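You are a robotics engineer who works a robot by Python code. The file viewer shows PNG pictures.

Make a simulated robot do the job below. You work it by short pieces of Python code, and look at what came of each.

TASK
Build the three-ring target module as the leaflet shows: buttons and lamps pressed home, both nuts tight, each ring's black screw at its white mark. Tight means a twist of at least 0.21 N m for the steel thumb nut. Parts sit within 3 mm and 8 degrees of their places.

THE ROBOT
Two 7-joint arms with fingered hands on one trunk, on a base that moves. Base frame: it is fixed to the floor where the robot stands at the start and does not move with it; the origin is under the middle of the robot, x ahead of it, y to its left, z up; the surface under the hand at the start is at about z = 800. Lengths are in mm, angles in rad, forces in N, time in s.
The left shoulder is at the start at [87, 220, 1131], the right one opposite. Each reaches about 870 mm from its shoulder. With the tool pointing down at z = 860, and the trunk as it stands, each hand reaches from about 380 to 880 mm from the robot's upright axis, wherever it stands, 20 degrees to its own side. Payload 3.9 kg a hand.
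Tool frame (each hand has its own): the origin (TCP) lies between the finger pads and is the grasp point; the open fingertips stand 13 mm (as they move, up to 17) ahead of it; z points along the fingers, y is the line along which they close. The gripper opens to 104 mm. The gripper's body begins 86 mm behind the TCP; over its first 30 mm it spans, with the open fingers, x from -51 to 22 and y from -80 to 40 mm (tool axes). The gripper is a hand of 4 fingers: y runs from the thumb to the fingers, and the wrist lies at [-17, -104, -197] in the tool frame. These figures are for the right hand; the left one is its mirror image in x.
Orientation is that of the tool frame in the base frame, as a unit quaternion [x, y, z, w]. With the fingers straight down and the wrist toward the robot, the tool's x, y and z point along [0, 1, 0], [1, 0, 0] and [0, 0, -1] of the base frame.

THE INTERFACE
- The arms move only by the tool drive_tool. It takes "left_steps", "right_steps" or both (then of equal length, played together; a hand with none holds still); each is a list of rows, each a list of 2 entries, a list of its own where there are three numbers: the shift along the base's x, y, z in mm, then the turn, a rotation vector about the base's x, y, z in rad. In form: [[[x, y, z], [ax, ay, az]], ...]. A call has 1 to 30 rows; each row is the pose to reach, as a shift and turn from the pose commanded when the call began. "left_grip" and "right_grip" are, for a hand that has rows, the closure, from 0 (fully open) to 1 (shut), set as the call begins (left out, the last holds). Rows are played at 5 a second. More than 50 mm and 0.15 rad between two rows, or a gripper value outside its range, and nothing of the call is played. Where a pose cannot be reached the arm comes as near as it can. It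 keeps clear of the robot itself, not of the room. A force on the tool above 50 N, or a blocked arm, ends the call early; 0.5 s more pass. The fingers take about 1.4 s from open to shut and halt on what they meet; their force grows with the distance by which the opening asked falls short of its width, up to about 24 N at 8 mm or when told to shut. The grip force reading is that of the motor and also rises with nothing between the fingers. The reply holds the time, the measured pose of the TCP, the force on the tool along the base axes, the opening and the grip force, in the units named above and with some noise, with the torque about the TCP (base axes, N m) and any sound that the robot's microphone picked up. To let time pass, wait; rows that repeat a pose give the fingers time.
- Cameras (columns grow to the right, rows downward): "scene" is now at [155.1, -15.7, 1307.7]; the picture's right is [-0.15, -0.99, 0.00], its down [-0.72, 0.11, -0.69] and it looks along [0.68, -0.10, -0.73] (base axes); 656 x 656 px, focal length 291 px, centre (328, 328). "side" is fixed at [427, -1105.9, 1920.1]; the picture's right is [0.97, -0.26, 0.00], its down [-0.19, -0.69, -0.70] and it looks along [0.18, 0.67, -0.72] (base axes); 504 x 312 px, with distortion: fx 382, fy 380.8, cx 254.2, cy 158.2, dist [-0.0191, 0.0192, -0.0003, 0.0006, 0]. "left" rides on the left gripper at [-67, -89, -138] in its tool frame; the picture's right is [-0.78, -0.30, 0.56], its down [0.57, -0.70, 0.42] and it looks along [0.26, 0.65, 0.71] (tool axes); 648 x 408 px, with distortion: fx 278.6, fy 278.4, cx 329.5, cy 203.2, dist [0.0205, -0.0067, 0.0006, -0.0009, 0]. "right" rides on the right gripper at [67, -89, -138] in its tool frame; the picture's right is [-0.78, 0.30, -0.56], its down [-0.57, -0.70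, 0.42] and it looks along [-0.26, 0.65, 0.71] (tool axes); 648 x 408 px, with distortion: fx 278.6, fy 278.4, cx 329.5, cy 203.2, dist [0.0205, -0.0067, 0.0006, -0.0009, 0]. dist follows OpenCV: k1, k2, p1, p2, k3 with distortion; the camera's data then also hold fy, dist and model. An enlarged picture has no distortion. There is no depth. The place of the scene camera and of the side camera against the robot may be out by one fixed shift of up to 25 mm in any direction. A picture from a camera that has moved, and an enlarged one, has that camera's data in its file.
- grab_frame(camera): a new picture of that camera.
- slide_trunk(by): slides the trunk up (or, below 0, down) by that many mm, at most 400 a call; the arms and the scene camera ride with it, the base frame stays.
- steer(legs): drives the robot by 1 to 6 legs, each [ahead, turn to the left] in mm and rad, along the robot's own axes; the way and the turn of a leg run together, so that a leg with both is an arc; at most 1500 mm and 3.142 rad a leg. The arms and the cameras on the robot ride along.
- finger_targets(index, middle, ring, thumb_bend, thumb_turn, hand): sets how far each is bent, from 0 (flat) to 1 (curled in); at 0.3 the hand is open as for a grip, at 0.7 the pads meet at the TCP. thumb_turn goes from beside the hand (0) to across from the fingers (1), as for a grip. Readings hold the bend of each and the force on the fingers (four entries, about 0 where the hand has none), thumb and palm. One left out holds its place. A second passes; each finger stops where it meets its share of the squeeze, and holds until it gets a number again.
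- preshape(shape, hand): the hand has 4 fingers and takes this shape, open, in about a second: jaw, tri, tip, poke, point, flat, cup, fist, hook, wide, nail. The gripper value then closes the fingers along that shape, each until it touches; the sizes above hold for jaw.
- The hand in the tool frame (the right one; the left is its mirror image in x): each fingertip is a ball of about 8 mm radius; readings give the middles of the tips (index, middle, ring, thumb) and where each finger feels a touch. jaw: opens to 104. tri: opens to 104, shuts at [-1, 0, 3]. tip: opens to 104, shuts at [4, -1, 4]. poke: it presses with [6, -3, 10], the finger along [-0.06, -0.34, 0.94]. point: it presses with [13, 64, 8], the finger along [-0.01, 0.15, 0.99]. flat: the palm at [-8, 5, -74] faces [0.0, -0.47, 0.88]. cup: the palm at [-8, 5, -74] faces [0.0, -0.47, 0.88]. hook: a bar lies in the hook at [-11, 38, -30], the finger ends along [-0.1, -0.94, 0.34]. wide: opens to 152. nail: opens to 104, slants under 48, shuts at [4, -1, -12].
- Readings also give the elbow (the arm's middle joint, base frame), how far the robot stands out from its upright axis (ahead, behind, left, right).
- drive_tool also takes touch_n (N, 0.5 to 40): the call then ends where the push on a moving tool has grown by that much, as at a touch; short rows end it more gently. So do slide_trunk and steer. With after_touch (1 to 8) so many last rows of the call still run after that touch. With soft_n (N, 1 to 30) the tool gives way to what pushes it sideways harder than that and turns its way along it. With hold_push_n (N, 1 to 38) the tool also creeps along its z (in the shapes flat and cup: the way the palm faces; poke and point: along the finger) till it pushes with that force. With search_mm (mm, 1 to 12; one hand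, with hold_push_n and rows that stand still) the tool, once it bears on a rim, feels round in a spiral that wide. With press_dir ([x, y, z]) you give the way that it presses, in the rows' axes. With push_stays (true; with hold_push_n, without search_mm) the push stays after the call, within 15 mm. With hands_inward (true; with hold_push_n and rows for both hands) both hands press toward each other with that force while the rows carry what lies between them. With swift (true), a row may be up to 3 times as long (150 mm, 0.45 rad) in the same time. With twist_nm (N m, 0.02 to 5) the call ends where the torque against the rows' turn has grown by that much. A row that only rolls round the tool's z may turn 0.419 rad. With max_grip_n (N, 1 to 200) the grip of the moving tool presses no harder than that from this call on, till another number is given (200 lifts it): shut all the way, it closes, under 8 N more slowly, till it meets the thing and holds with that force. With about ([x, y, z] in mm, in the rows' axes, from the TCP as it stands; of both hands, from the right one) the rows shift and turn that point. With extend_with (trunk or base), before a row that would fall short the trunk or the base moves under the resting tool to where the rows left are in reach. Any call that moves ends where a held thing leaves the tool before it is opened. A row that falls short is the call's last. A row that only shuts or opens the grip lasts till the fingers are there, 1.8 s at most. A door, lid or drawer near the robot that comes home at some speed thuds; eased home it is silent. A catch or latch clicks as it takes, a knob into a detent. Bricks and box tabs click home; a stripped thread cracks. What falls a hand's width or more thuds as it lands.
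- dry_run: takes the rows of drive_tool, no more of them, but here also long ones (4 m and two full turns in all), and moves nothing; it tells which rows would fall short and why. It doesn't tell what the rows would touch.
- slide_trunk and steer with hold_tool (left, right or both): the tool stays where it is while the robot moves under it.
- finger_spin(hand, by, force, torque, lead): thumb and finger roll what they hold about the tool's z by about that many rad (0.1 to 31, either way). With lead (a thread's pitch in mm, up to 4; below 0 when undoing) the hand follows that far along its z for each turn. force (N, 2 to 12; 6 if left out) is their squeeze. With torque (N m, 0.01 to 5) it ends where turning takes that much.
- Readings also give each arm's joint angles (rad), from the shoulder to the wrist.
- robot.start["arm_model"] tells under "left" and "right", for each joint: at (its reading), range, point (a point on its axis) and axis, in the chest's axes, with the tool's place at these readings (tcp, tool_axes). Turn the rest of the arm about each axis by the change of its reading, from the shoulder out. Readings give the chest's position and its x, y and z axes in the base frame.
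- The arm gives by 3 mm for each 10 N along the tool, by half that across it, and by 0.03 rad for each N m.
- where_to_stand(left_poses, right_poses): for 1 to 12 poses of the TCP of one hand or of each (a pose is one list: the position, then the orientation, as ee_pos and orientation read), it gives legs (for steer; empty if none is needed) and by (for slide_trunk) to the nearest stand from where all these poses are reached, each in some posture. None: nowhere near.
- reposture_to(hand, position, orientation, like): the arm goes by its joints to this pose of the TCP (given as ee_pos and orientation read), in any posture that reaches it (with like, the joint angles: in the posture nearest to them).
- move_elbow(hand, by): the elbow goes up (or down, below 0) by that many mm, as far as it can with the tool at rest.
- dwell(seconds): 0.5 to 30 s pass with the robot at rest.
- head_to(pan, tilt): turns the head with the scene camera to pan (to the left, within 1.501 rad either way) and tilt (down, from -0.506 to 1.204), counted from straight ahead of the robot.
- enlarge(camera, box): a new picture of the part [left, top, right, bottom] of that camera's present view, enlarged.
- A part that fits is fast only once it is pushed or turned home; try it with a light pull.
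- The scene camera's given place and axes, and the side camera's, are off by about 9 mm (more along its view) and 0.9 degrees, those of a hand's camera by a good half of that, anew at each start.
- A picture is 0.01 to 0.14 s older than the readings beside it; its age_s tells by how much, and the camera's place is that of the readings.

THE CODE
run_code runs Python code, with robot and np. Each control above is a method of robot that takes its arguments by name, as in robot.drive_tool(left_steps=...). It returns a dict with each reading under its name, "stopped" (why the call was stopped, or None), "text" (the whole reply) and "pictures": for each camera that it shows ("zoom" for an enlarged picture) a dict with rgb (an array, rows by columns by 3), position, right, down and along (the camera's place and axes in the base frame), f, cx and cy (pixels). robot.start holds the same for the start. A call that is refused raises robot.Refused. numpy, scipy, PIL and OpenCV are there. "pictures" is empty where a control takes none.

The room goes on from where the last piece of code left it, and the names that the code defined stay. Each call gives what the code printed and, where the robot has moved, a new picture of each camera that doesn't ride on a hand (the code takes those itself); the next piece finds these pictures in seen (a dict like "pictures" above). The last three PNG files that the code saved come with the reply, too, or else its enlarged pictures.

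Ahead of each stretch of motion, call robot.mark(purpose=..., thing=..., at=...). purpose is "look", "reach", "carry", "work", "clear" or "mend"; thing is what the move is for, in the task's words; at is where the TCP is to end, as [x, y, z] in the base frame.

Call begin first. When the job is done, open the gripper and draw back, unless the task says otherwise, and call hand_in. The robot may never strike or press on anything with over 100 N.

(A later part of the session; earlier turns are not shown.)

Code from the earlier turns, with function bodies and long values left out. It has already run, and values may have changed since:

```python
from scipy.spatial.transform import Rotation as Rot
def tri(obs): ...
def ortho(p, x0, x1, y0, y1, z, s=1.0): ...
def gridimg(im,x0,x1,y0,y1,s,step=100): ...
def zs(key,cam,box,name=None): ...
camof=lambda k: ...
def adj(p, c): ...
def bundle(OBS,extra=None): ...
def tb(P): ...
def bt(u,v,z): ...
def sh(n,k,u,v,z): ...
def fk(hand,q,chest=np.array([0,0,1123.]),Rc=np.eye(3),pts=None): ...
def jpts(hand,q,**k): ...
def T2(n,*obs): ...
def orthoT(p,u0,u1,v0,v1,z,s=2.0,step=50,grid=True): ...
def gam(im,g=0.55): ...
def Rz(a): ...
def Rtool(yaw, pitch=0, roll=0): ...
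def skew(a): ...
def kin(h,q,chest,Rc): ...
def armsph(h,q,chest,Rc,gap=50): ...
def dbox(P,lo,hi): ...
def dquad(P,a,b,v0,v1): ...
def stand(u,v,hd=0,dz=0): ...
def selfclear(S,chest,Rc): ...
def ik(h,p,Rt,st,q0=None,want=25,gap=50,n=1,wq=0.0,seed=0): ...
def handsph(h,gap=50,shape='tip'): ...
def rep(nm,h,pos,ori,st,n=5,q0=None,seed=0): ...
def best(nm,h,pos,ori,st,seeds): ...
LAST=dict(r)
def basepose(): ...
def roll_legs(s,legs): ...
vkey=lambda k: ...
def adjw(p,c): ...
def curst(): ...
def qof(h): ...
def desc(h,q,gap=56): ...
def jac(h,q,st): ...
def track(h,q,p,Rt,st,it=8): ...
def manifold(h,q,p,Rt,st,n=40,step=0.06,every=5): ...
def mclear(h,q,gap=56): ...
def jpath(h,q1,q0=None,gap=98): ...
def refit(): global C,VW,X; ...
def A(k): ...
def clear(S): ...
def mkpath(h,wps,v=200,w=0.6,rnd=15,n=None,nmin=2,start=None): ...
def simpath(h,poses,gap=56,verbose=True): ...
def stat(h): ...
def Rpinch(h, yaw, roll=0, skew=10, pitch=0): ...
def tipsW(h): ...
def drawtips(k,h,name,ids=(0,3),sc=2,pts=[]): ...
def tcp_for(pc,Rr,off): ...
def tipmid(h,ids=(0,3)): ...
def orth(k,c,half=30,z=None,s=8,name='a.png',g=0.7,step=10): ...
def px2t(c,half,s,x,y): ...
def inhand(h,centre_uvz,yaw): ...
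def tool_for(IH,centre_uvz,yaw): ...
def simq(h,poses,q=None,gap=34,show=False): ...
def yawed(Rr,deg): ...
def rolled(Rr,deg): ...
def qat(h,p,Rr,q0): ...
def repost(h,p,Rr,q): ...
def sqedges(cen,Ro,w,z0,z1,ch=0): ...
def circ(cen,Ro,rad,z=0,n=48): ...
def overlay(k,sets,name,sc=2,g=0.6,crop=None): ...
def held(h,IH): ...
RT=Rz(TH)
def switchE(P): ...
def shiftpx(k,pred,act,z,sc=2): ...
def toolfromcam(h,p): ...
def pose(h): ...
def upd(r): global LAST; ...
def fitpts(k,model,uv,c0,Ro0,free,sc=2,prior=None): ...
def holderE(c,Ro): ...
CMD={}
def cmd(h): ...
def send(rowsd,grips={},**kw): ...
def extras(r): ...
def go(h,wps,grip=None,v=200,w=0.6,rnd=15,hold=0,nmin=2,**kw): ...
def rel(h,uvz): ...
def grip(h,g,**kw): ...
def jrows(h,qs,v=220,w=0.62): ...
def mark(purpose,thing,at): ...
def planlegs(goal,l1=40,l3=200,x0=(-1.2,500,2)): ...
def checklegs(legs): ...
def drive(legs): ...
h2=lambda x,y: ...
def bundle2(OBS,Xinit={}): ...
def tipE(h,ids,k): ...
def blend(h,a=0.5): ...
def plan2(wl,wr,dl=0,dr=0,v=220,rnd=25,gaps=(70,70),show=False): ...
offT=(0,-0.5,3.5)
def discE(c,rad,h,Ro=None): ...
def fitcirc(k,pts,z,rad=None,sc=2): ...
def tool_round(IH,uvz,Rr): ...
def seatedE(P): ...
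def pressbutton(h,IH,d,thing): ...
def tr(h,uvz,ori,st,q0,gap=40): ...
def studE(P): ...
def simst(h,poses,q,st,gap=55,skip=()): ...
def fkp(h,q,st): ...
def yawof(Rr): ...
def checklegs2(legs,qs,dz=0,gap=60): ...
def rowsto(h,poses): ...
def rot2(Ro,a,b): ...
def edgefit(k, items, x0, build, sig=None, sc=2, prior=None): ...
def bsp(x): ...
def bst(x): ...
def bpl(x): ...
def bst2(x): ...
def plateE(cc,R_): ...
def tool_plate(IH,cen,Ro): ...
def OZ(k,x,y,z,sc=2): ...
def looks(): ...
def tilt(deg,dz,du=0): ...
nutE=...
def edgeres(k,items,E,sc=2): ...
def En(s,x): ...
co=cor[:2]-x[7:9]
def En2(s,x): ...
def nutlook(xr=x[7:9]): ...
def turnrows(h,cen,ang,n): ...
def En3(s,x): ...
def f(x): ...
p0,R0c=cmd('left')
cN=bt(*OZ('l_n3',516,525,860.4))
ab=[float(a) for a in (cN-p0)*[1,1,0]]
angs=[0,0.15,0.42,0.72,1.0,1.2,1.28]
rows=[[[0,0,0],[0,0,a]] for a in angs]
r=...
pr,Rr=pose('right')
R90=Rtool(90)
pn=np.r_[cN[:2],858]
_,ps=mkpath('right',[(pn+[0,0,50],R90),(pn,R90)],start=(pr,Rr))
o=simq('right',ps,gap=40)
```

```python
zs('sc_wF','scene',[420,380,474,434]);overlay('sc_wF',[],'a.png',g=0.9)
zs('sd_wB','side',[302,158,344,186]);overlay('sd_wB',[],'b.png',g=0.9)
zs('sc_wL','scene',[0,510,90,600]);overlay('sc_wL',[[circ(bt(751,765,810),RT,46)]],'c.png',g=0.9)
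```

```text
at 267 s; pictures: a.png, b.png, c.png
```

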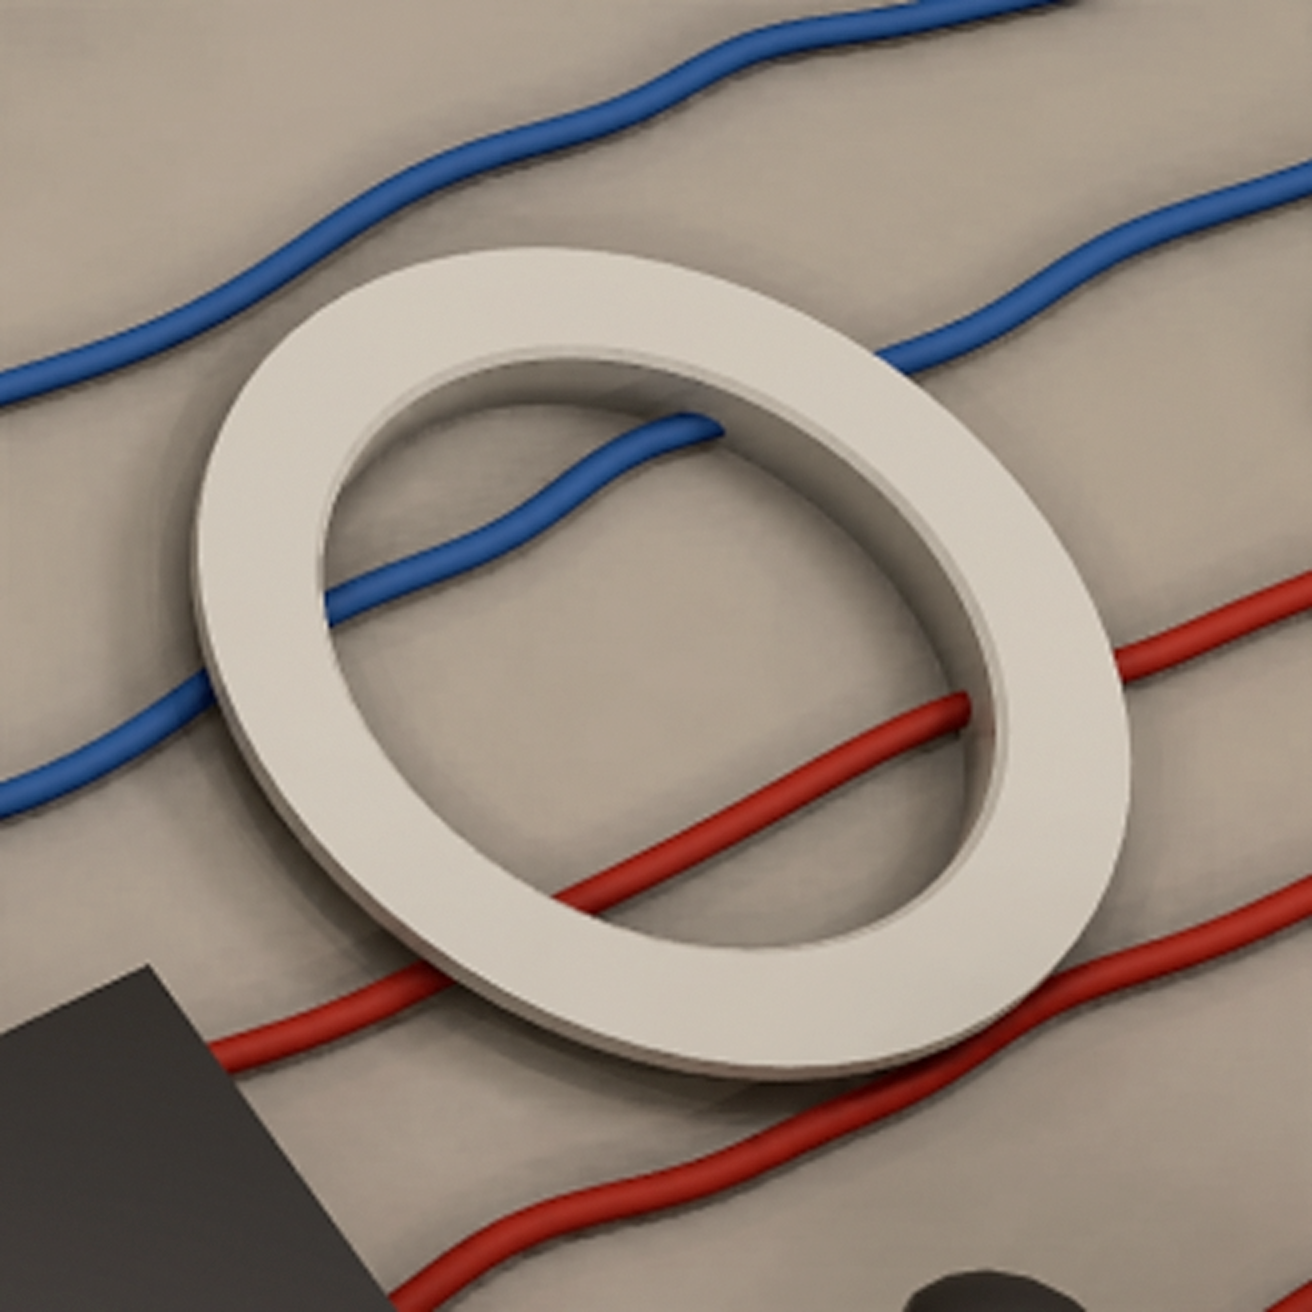

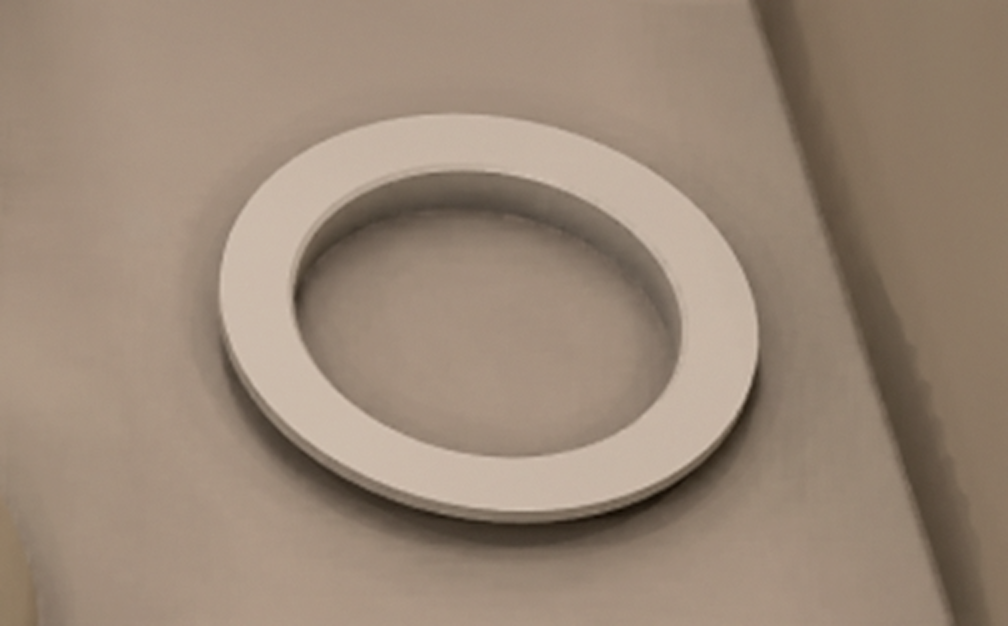

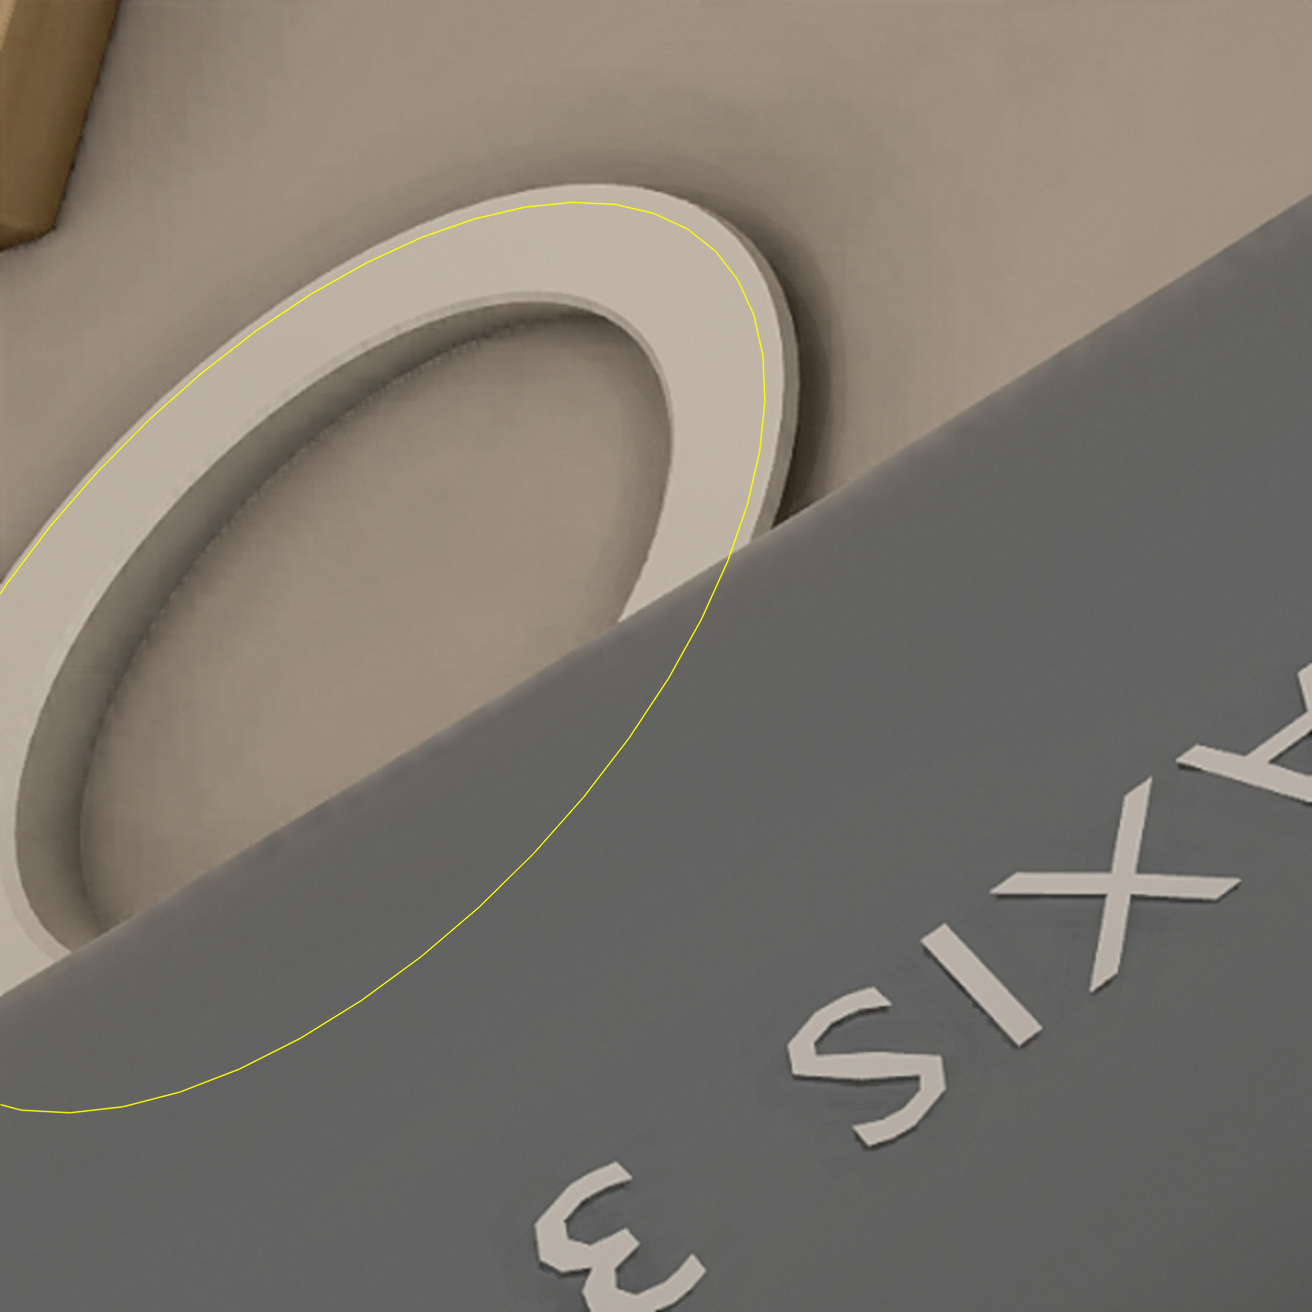

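```python
def wrE(x):
    c_=bt(x[0],x[1],800+x[4]);return dict(o=circ(c_,RT,x[2],0,96),ob=circ(c_,RT,x[2],-x[5],96),i=circ(c_,RT,x[3]+x[6],0,96),ic=circ(c_,RT,x[3],-x[6],96),ib=circ(c_,RT,x[3],-x[4],96))
it=[('o',[(540,247),(198,550),(1130,770),(790,1067),(300,325),(880,352),(1060,550),(330,860),(1050,970)]),('ob',[(790,1081),(600,1052),(380,925),(250,780)]),('i',[(570,344),(319,560),(1009,730),(760,948),(450,830),(850,440)]),('ic',[(570,360),(850,460),(995,720)]),('ib',[(540,405),(800,490),(930,640),(965,770)])]
x=edgefit('sc_wF',it,[665,-146,46,33,10,3,1],wrE);print(x);xw=x
it=[('o',[(455,113),(219,290),(759,335),(525,512),(280,170),(680,195),(300,440)]),('ob',[(525,524),(400,502),(650,500)]),('i',[(465,161),(290,290),(686,335),(515,457)]),('ic',[(465,171),(600,205)]),('ib',[(465,207),(600,245),(340,240)])]
x=edgefit('sd_wB',it,[978,-63,46,33,10,3,1],wrE);print(x)
it=[('o',[(590,183),(784,380),(300,292),(0,585),(760,500)]),('ob',[(799,400),(780,510)]),('i',[(530,292),(673,440),(250,408),(640,575)]),('ib',[(80,840),(200,560),(400,370)])]
x=edgefit('sc_wL',it,[751,765,*xw[2:]],wrE,sig=[20,20,.2,.2,.2,.2,.2]);print(x)
```

```text
rms px 2.50
[ 669.12 -151.68   47.15   33.95   10.65    3.76    0.99]
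rms px 1.68
[979.27 -63.02  47.28  34.18  10.17   3.14   0.67]
rms px 2.08
[751.51 763.5   46.89  33.97  10.92   3.69   1.04]
at 267 s; pictures: none, as the robot has not moved
```

```python
wL=bt(751.5,763.5,810.4);RW=Rtool(-25);pW=np.r_[wL[:2],813.5]
p0=cmd('left')[0]
wl=[(p0+[0,0,38],None),(bt(600,150,925),Rtool(-65)),(bt(700,480,930),Rtool(-50)),(pW+bt(-5,-25,85),RW)]
cNr=bt(523,-44.8,860.4);R110=Rtool(110);pn=tcp_for(np.r_[cNr[:2],853],R110,offT)
wr=[(pn+bt(0,-70,75),Rtool(85)),(pn+[0,0,32],R110)]
out,dm,res=plan2(wl,wr,dr=5,gaps=(40,44),rnd=18,v=250)
if dm>35 and res['left']['emax']<2 and res['right']['emax']<2:
    mark('reach','first thumb nut',wr[-1][0])
    r=send(out,{'right':0.57})
    zs('r_n4','right',[215,170,355,310]);overlay('r_n4',[nutE(cNr,RT),tipE('right',(0,1,3),'r_n4')],'a.png')
    zs('sc_wL','scene',[0,510,90,600],'b.png')
```

```text
rows 21 arms apart 123
left {'q': array([-0.87,  1.3 ,  0.08,  1.66, -0.95,  0.34,  2.03]), 'emax': np.float64(44.7), 'clear': 27, 'own': 54, 'dq': np.float64(0.81)}
right {'q': array([-0.04,  1.24, -0.44,  2.03,  1.7 , -1.39, -1.75]), 'emax': np.float64(0.0), 'clear': 35, 'own': 243, 'dq': np.float64(0.09)}
at 267 s; pictures: none, as the robot has not moved
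```

```python
for yw,via in ((-70,(730,480,905)),(-90,(730,480,905)),(-110,(730,480,905)),(-55,(735,480,900))):
    RW=Rtool(yw)
    wl=[(p0+[0,0,38],None),(bt(630,150,905),Rtool(-75)),(bt(*via),Rtool(min(yw,-75))),(pW+bt(-5,-25,75),RW),(pW+[0,0,30],RW),(pW,RW)]
    rows,ps=mkpath('left',wl,v=250,rnd=18,start=cmd('left'));print(yw,simst('left',ps,qof('left'),curst(),60))
zs('sc_x','scene',[0,470,180,650],'a.png')
```

```text
-70 {'q': array([ 0.91,  1.45, -2.41,  1.32,  0.69,  0.82,  0.33]), 'emax': 0.0, 'clear': (24, 'r1', 29), 'own': 63, 'dq': 0.19, 'marg': 0.11}
-90 {'q': array([ 0.94,  1.35, -2.49,  1.14,  0.5 ,  1.  ,  0.27]), 'emax': 105.6, 'clear': (24, 'r1', 29), 'own': 63, 'dq': 0.28, 'marg': 0.0}
-110 {'q': array([ 0.94,  1.27, -2.49,  0.99,  0.29,  1.14,  0.18]), 'emax': 161.2, 'clear': (24, 'r1', 29), 'own': 63, 'dq': 0.38, 'marg': 0.0}
-55 {'q': array([ 0.74,  1.56, -2.13,  1.46,  0.78,  0.64,  0.37]), 'emax': 0.0, 'clear': (24, 'batt', 29), 'own': 63, 'dq': 0.18, 'marg': 0.27}
at 267 s; pictures: a.png
```

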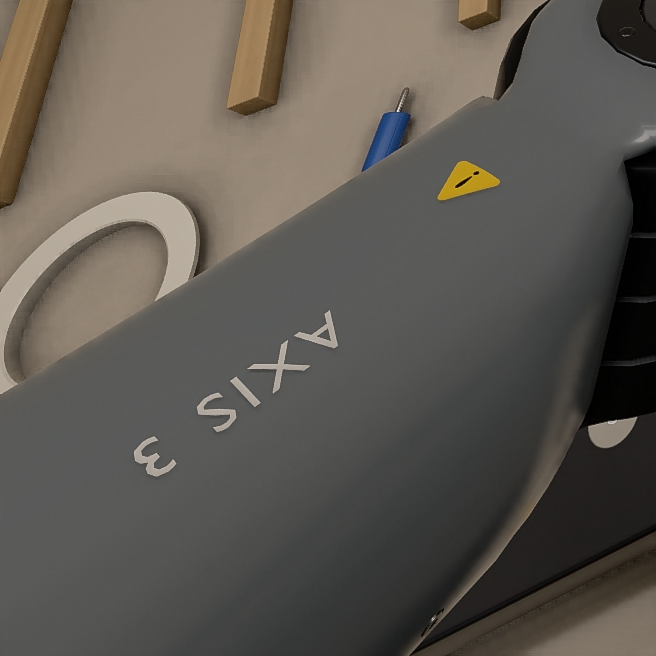

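```python
RW=Rtool(-55)
wl=[(p0+[0,0,38],None),(bt(630,150,905),Rtool(-75)),(bt(735,480,902),Rtool(-75)),(pW+bt(-5,-25,72),RW)]
out,dm,res=plan2(wl,wr,dr=5,gaps=(40,44),rnd=18,v=250)
rr=robot.dry_run(left_steps=out['left'],right_steps=out['right']);print(rr['text'][:300])
if dm>35 and res['left']['emax']<2 and res['right']['emax']<2 and rr['text'].startswith('every'):
    mark('reach','first thumb nut',wr[-1][0])
    r=send(out,{'right':0.57})
    zs('r_n4','right',[215,170,355,310]);overlay('r_n4',[nutE(cNr,RT),tipE('right',(0,1,3),'r_n4')],'a.png')
    zs('sc_wL','scene',[0,470,180,650],'b.png')
```

```text
rows 21 arms apart 123
left {'q': array([ 0.89,  1.82, -2.16,  1.73,  0.55,  0.53,  0.52]), 'emax': np.float64(0.0), 'clear': 27, 'own': 63, 'dq': np.float64(0.17)}
right {'q': array([-0.04,  1.24, -0.44,  2.03,  1.7 , -1.39, -1.75]), 'emax': np.float64(0.0), 'clear': 35, 'own': 243, 'dq': np.float64(0.09)}
every row is in reach
left fingertips at the last pose, as now bent (base frame): [[854.0, 589.0, 880.0], [859.0, 625.0, 930.0], [875.0, 636.0, 938.0], [838.0, 642.0, 881.0]]
right fingertips at the last pose, as now bent (base frame): [[495.0, -98.0, 882.0], [515.0, -94.0, 883.0], [540.0, -124.0, 9
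left t 271.2 stopped None tcp [747.91 739.11 881.94] yaw -55.1 F [-0.2, -0.6, 0.0] T [-0.03, -0.01, 0.03] gap 38.5 gf 0.1 [0.1, 0.0, 0.0, 0.0, 0.0, 0.1]
  q [ 0.89  1.8  -2.15  1.71  0.53  0.53  0.54] rm batt 15 189 hand box 13 69 own 265 elb [ 532.  792. 1383.]
  off cmd [ 1.41  0.61 -3.56] [ 0.15  0.36 -0.15]
right t 271.2 stopped None tcp [522.49 -42.44 886.75] yaw 109.9 F [0.6, 0.2, -0.9] T [0.02, 0.03, 0.01] gap 44.7 gf 0.0 [0.0, 0.0, 0.0, 0.0, 0.0, 0.0]
  q [-0.06  1.22 -0.43  2.03  1.69 -1.39 -1.75] rm r1 15 130 hand r1 10 32 own 242 elb [ 247. -164. 1219.]
  off cmd [-0.34  1.89 -1.75] [-0.03 -0.48 -0.07]
   stops so far : 1
at 271 s; pictures: scene, side, a.png, b.png
```

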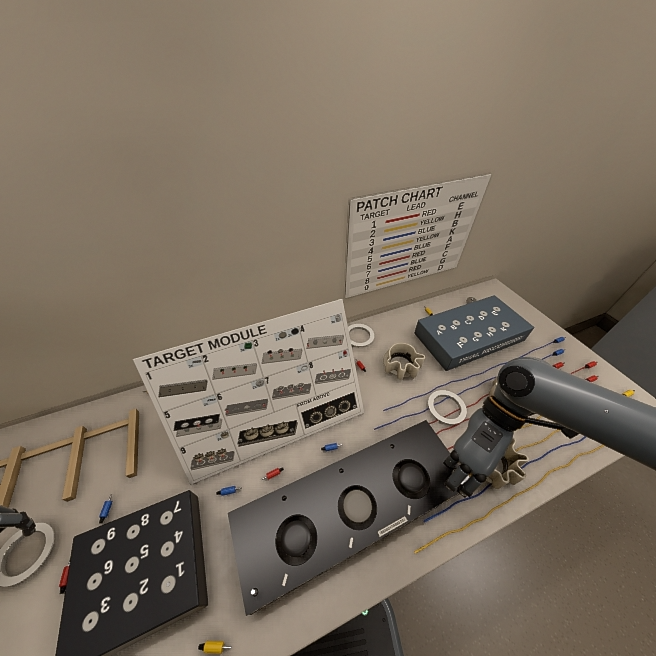

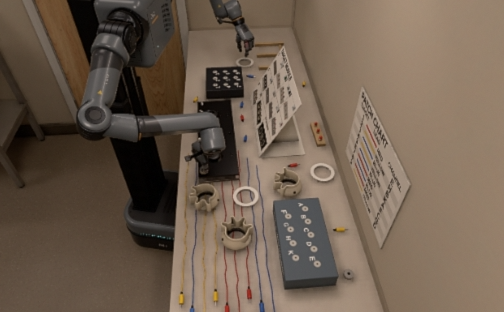

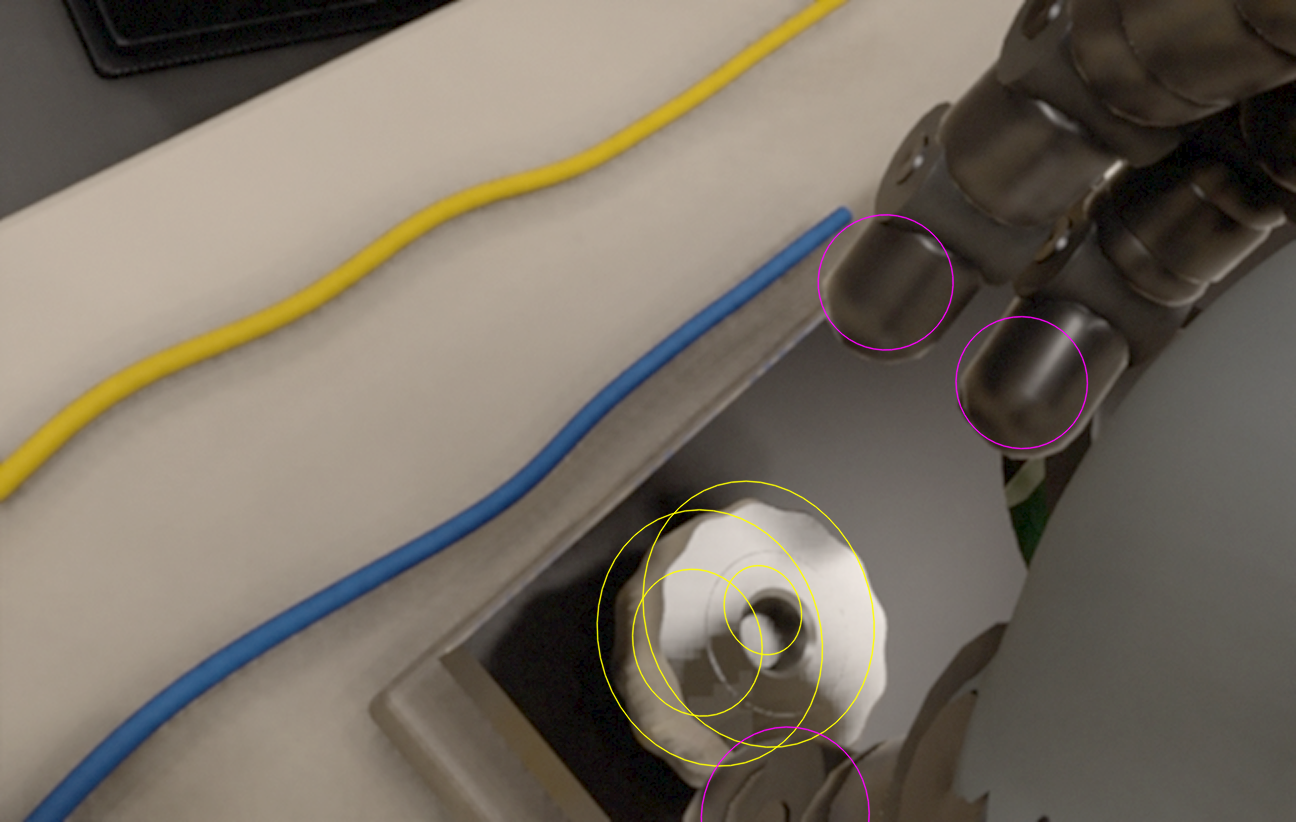

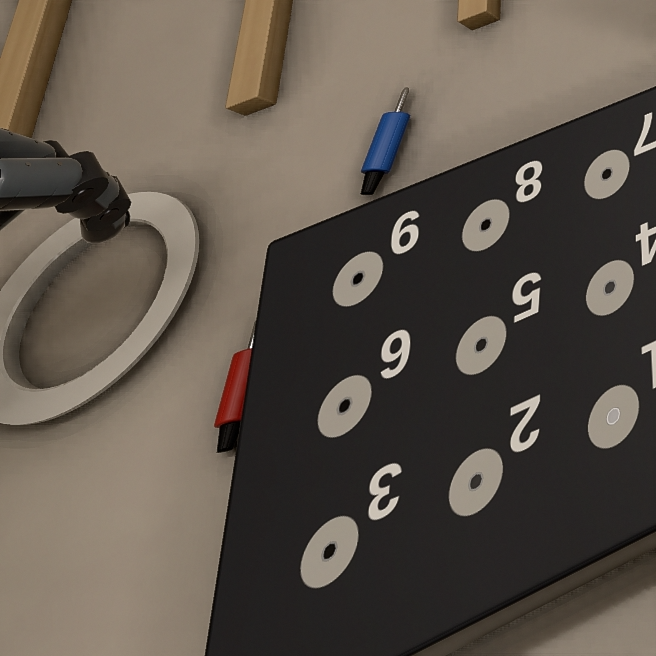

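```python
print(OZ('r_n4',759,641,856),[OZ('r_n4',778,633,z) for z in (859,860,861)],OZ('r_n4',443,657,839)[:2]-co)
cNr=bt(*OZ('r_n4',778,633,860.3));blend('right',0.5)
pn=tcp_for(np.r_[cNr[:2],853.3],R110,offT)
r=go('right',[(pn+[0,0,18],R110),(pn,R110)],v=25,rnd=3,touch_n=3)
zs('r_n4','right',[215,170,355,310]);overlay('r_n4',[nutE(cNr,RT),tipE('right',(0,1,3),'r_n4')],'a.png');print(tb(tipsW('right')),{k:v for k,v in LAST.items() if 'allow' in k})
```

```text
[526.16 -45.22 856.  ] [array([526.55, -44.39, 859.  ]), array([526.33, -45.01, 860.  ]), array([526.11, -45.63, 861.  ])] [525.82 -48.72]
right t 273.3 stopped None tcp [525.52 -45.85 856.  ] yaw 110.0 F [-1.0, -1.4, 0.3] T [0.02, 0.0, 0.01] gap 44.7 gf 0.0 [0.1, 0.0, 0.0, 0.0, 0.1, 0.0]
  q [-0.02  1.15 -0.5   1.94  1.63 -1.38 -1.79] rm r1 15 99 hand r1 10 7 own 245 elb [ 255. -157. 1200.]
  off cmd [-0.57 -1.12 -0.8 ] [ 0.03 -0.41 -0.05]
   stops so far : 1
[[505.37 -21.04 852.1 ]
 [525.65 -13.89 851.96]
 [556.06 -42.58 910.82]
 [536.57 -75.03 852.83]] {"right joints allow a turn about the tool's z of": [2.618, -2.793]}
at 273 s; pictures: scene, side, a.png
```

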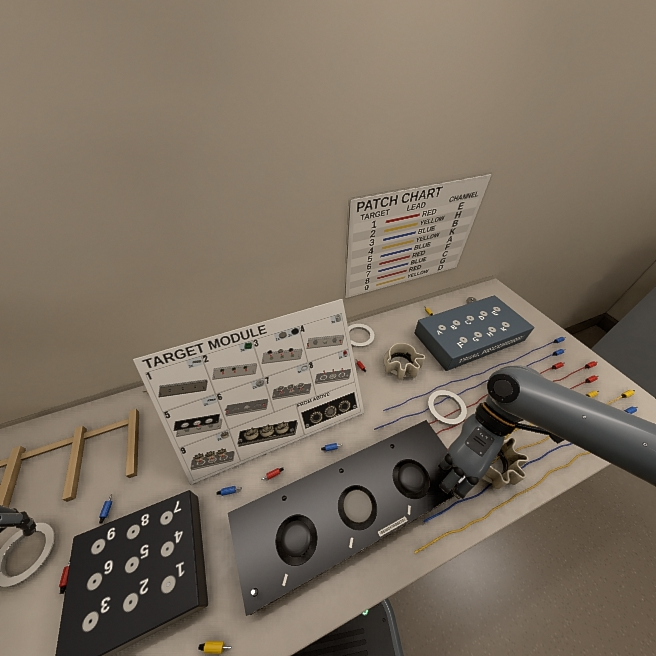

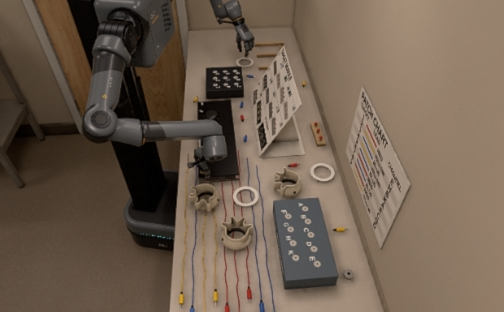

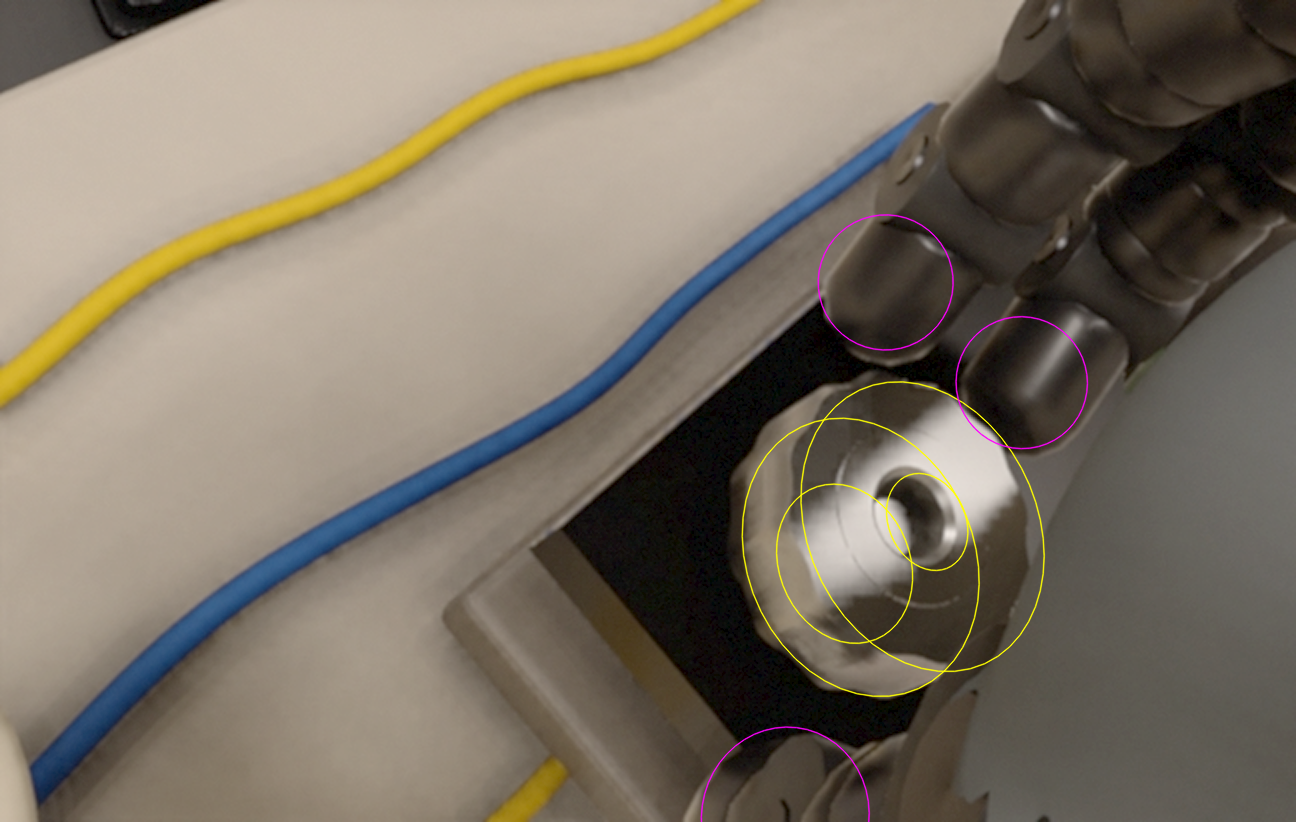

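```python
print(OZ('r_n4',914,516,860.3))
def rollrows(ang,step=0.3,dz=0,wait=0,dxy=(0,0)):
    n=int(np.ceil(abs(ang)/step))+1
    vel=np.minimum(1,np.minimum(np.arange(1,n+1),np.arange(n,0,-1))/2);fr=np.cumsum(vel)/vel.sum()
    return [[[dxy[0],dxy[1],0],[0,0,0]]]*wait+[[[dxy[0],dxy[1],float(dz*f_)],[0,0,float(-ang*f_)]] for f_ in fr]
def roll(h,ang,g,wait,dz=0,dxy=(0,0),step=0.3,**kw):
    rows=rollrows(ang,step,dz,wait,dxy)
    try: return send({h:rows},{h:g},**kw)
    except robot.Refused as e:
        print('refused',e);raise
mark('work','first thumb nut',cmd('right')[0]+[0,0,-2])
try:
    r=roll('right',1.75,1,3,dxy=(-0.6,0.4),max_grip_n=10,twist_nm=0.15)
    zs('r_n4','right',[215,170,355,310]);overlay('r_n4',[nutE(cNr,RT),tipE('right',(0,1,3),'r_n4')],'a.png')
except robot.Refused: pass
```

```text
[524.86 -46.16 860.3 ]
right t 276.6 stopped None tcp [522.44 -44.14 854.42] yaw 9.3 F [-1.5, -0.4, 0.4] T [0.0, 0.02, 0.05] gap 23.3 gf 10.8 [4.9, 3.7, 0.0, 0.0, 10.1, 0.0]
  q [-0.73  0.76 -0.17  2.24  0.57 -0.67 -0.11] rm r1 15 101 hand top 13 24 own 139 elb [  96.  -31. 1167.]
  off cmd [-3.    0.28 -2.38] [-0.05  0.08 -0.4 ]
   right_touch : [[5.8, 15.3, 4.1], [-9.4, 14.2, 3.9], None, [-0.2, -14.9, 2.8]]
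   stops so far : 1
at 277 s; pictures: scene, side, a.png
```

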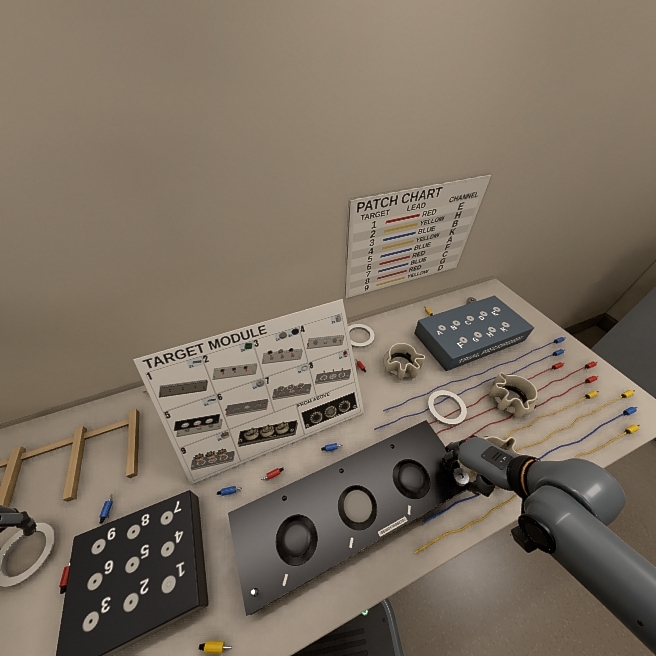

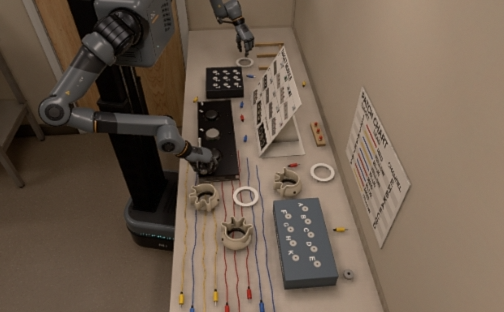

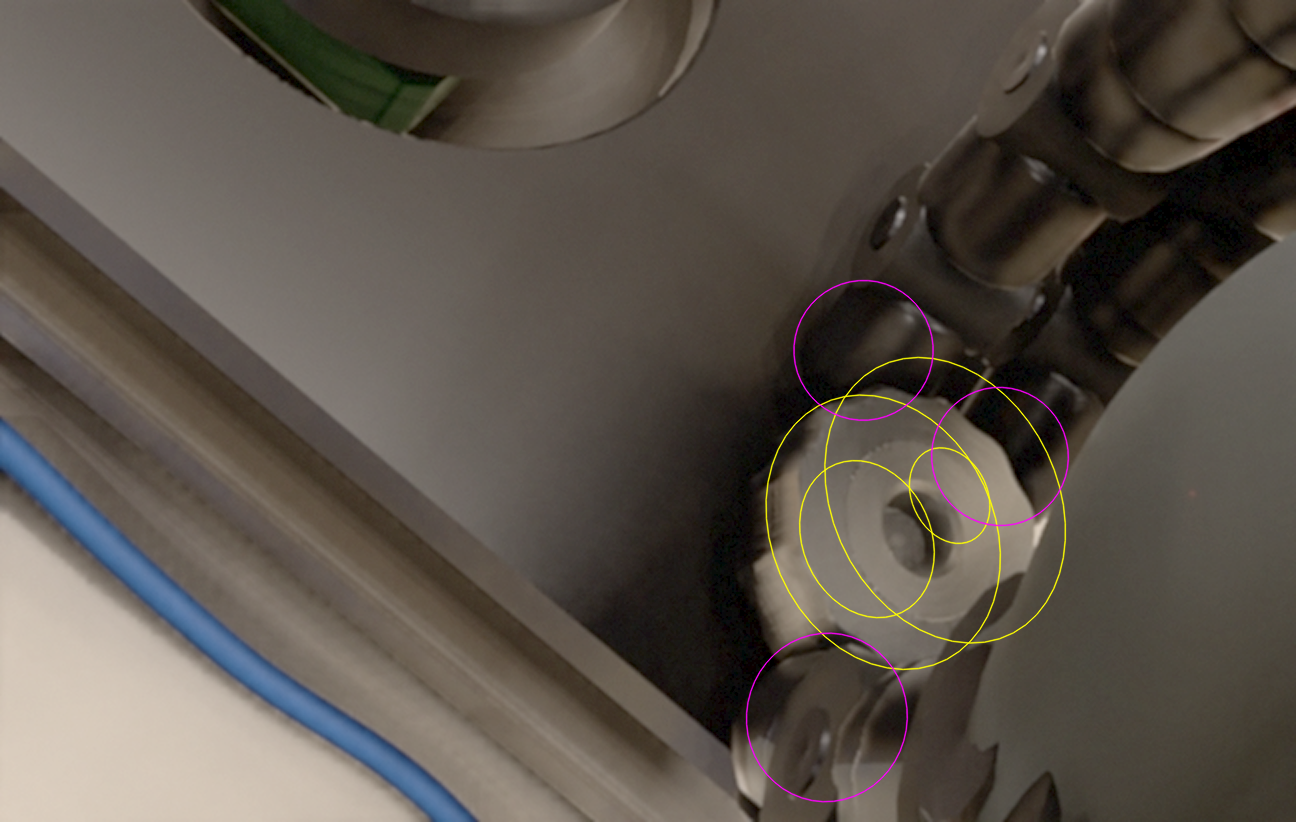

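```python
import io,contextlib
def stroke(h,ang=3.1,dxy=(0,0),dz=0,tw=0.15):
    buf=io.StringIO()
    with contextlib.redirect_stdout(buf):
        r1=roll(h,-ang,0.57,1,dxy=dxy,dz=dz,step=0.36)
        if r1['stopped'] is None: r=roll(h,ang,1,3,max_grip_n=10,twist_nm=tw,step=0.32)
        else: r=r1
    print('t',r['t'],r['stopped'],tb(pose(h)[0]),'yaw %.0f'%yawof(pose(h)[1]),'F',r[h+'_ft_force'],'T',r[h+'_torque'],r[h+'_finger forces'],r.get('heard'),qof(h))
    return r
d=bt(524,-45,0)-cmd('right')[0]
r=stroke('right',dxy=(float(d[0]),float(d[1])),dz=0.5)
if r['stopped'] is None: r=stroke('right')
zs('r_n5','right',[285,225,345,285]);overlay('r_n5',[],'a.png')
```

```text
t 283.3 None [522.35 -45.75 855.23] yaw 9 F [4.9, 2.6, -2.7] T [0.02, -0.04, 0.06] [8.1, 4.1, 0.1, 0.0, 7.6, 0.1] None [-0.72  0.86 -0.21  2.23  0.53 -0.6   0.  ]
t 292.3 None [522.98 -46.06 855.74] yaw 10 F [-0.2, 2.2, -0.6] T [0.0, 0.02, 0.04] [4.7, 3.5, 0.0, 0.0, 7.7, 0.0] None [-0.72  0.86 -0.21  2.23  0.54 -0.61 -0.01]
at 292 s; pictures: scene, side, a.png
```

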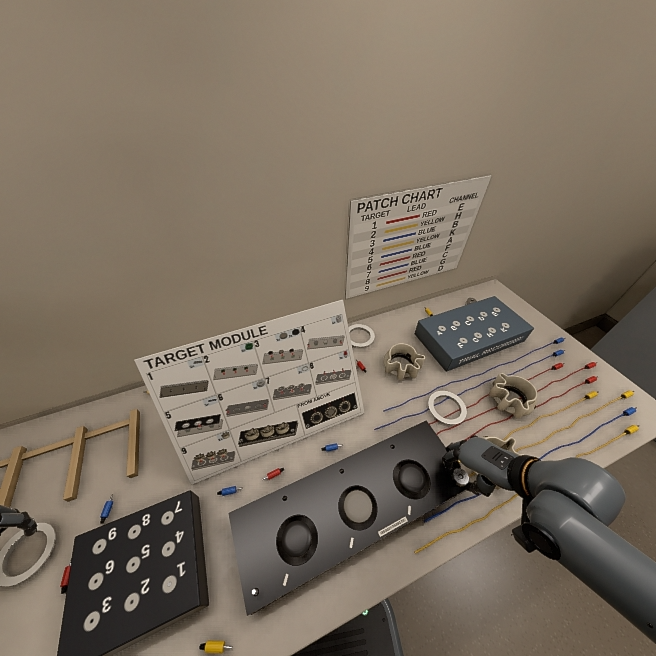

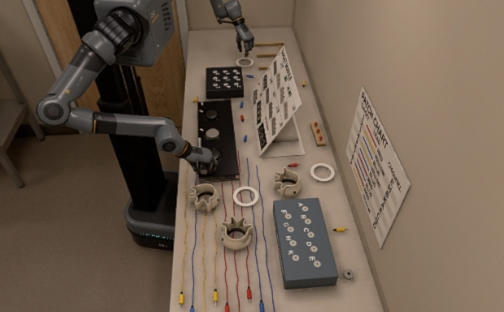

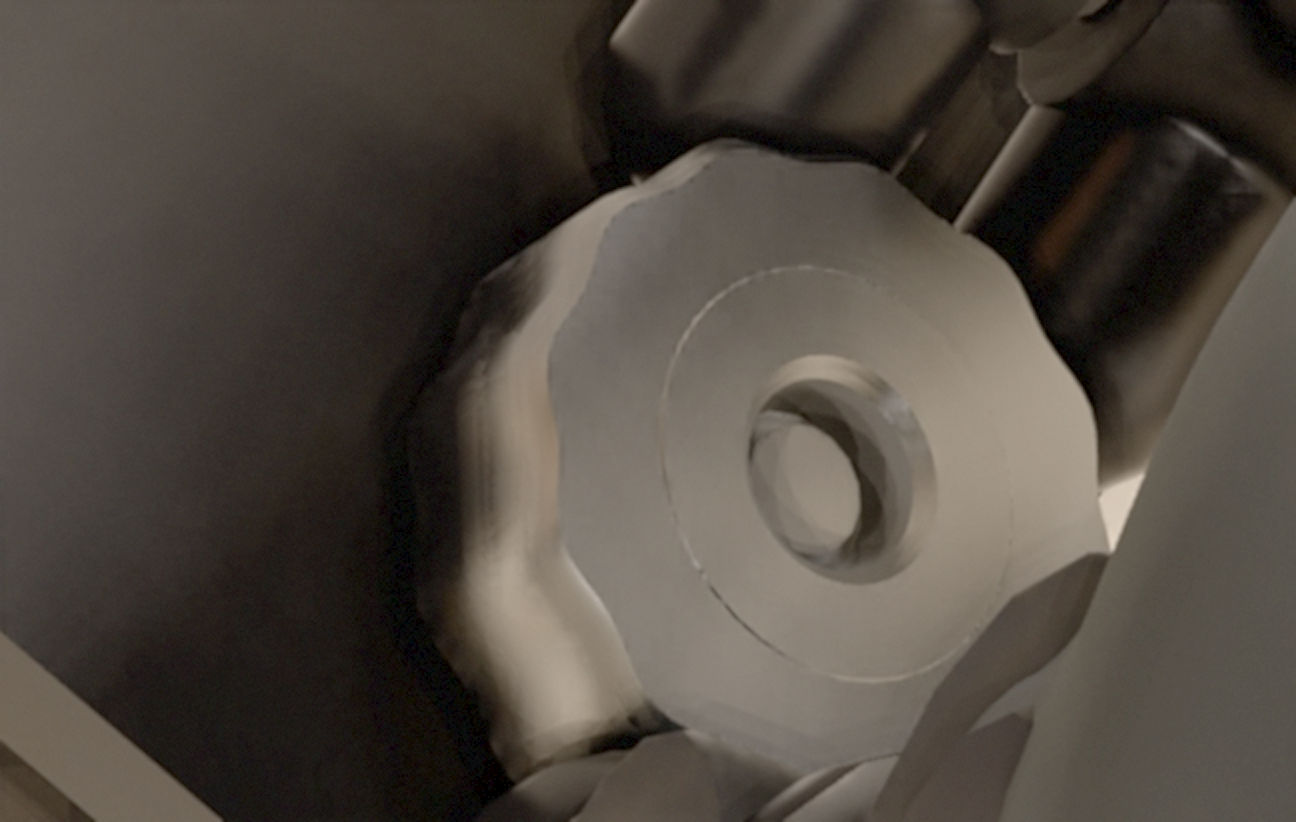

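```python
def depth(k,hole,st):
    S=OZ(k,*st,856);zs_=np.arange(852,864,0.1);e=[np.linalg.norm(OZ(k,*hole,z)[:2]-S[:2]) for z in zs_];return S,zs_[np.argmin(e)],min(e)
print(depth('r_n5',(841,468),(818,484)))
```

```text
(array([522.72, -45.94, 856.  ]), np.float64(858.0000000000014), np.float64(0.17002285734826683))
at 292 s; pictures: none, as the robot has not moved
```

```python
def quiet_send(h,rows,g,**kw):
    st=cmd(h);r=upd(robot.drive_tool(**{h+'_steps':rows,h+'_grip':g},**kw))
    if r['stopped'] is None: CMD[h]=(st[0]+np.array(rows[-1][0]),Rot.from_rotvec(rows[-1][1]).as_matrix()@st[1])
    else: CMD.pop(h,None)
    return r
def stroke(h,ang=3.1,dxy=(0,0),dz=0,tw=0.15):
    r=quiet_send(h,rollrows(-ang,0.36,dz,1,dxy),0.57)
    if r['stopped'] is None: r=quiet_send(h,rollrows(ang,0.32,0,3),1,max_grip_n=10,twist_nm=tw)
    print('t',r['t'],r['stopped'],tb(np.array(r[h+'_ee_pos'])),'yaw %.0f'%yawof(Rot.from_quat(r[h+'_orientation']).as_matrix()),'F',r[h+'_ft_force'],'T',r[h+'_torque'],r[h+'_finger forces'],r.get('heard'))
    return r
for i in range(5):
    r=stroke('right',dz=-0.3 if i<3 else 0)
    if r['stopped'] is not None or abs(r['right_torque'][2])>0.13: break
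zs('r_n5','right',[285,225,345,285]);overlay('r_n5',[],'a.png');extras(r)
```

```text
t 300.0 None [523.87 -45.57 855.8 ] yaw 9 F [-0.3, 3.0, 0.2] T [0.06, 0.02, 0.01] [4.5, 2.9, 0.1, 0.0, 6.5, 0.0] None
t 307.9 None [523.96 -44.85 855.3 ] yaw 9 F [-1.0, 5.2, 0.8] T [0.02, -0.01, 0.01] [6.8, 3.7, 0.0, 0.1, 9.9, 0.1] None
t 316.4 None [523.72 -44.58 853.7 ] yaw 9 F [2.5, 6.1, -0.4] T [0.03, 0.01, 0.05] [8.0, 4.6, 0.0, 0.0, 8.5, 0.0] None
t 324.6 None [523.87 -44.25 855.  ] yaw 9 F [2.3, 3.3, 0.3] T [0.04, -0.01, 0.05] [6.8, 5.6, 0.1, 0.0, 8.5, 0.1] None
t 333.1 None [523.98 -46.26 856.  ] yaw 9 F [0.8, 6.8, 1.8] T [0.02, -0.02, 0.05] [8.9, 3.3, 0.0, 0.0, 10.1, 0.1] None
   right_touch : [[5.9, 13.5, 4.4], [-8.2, 13.5, 2.6], None, [0.7, -16.1, 3.2]]
   stops so far : 1
at 333 s; pictures: scene, side, a.png
```

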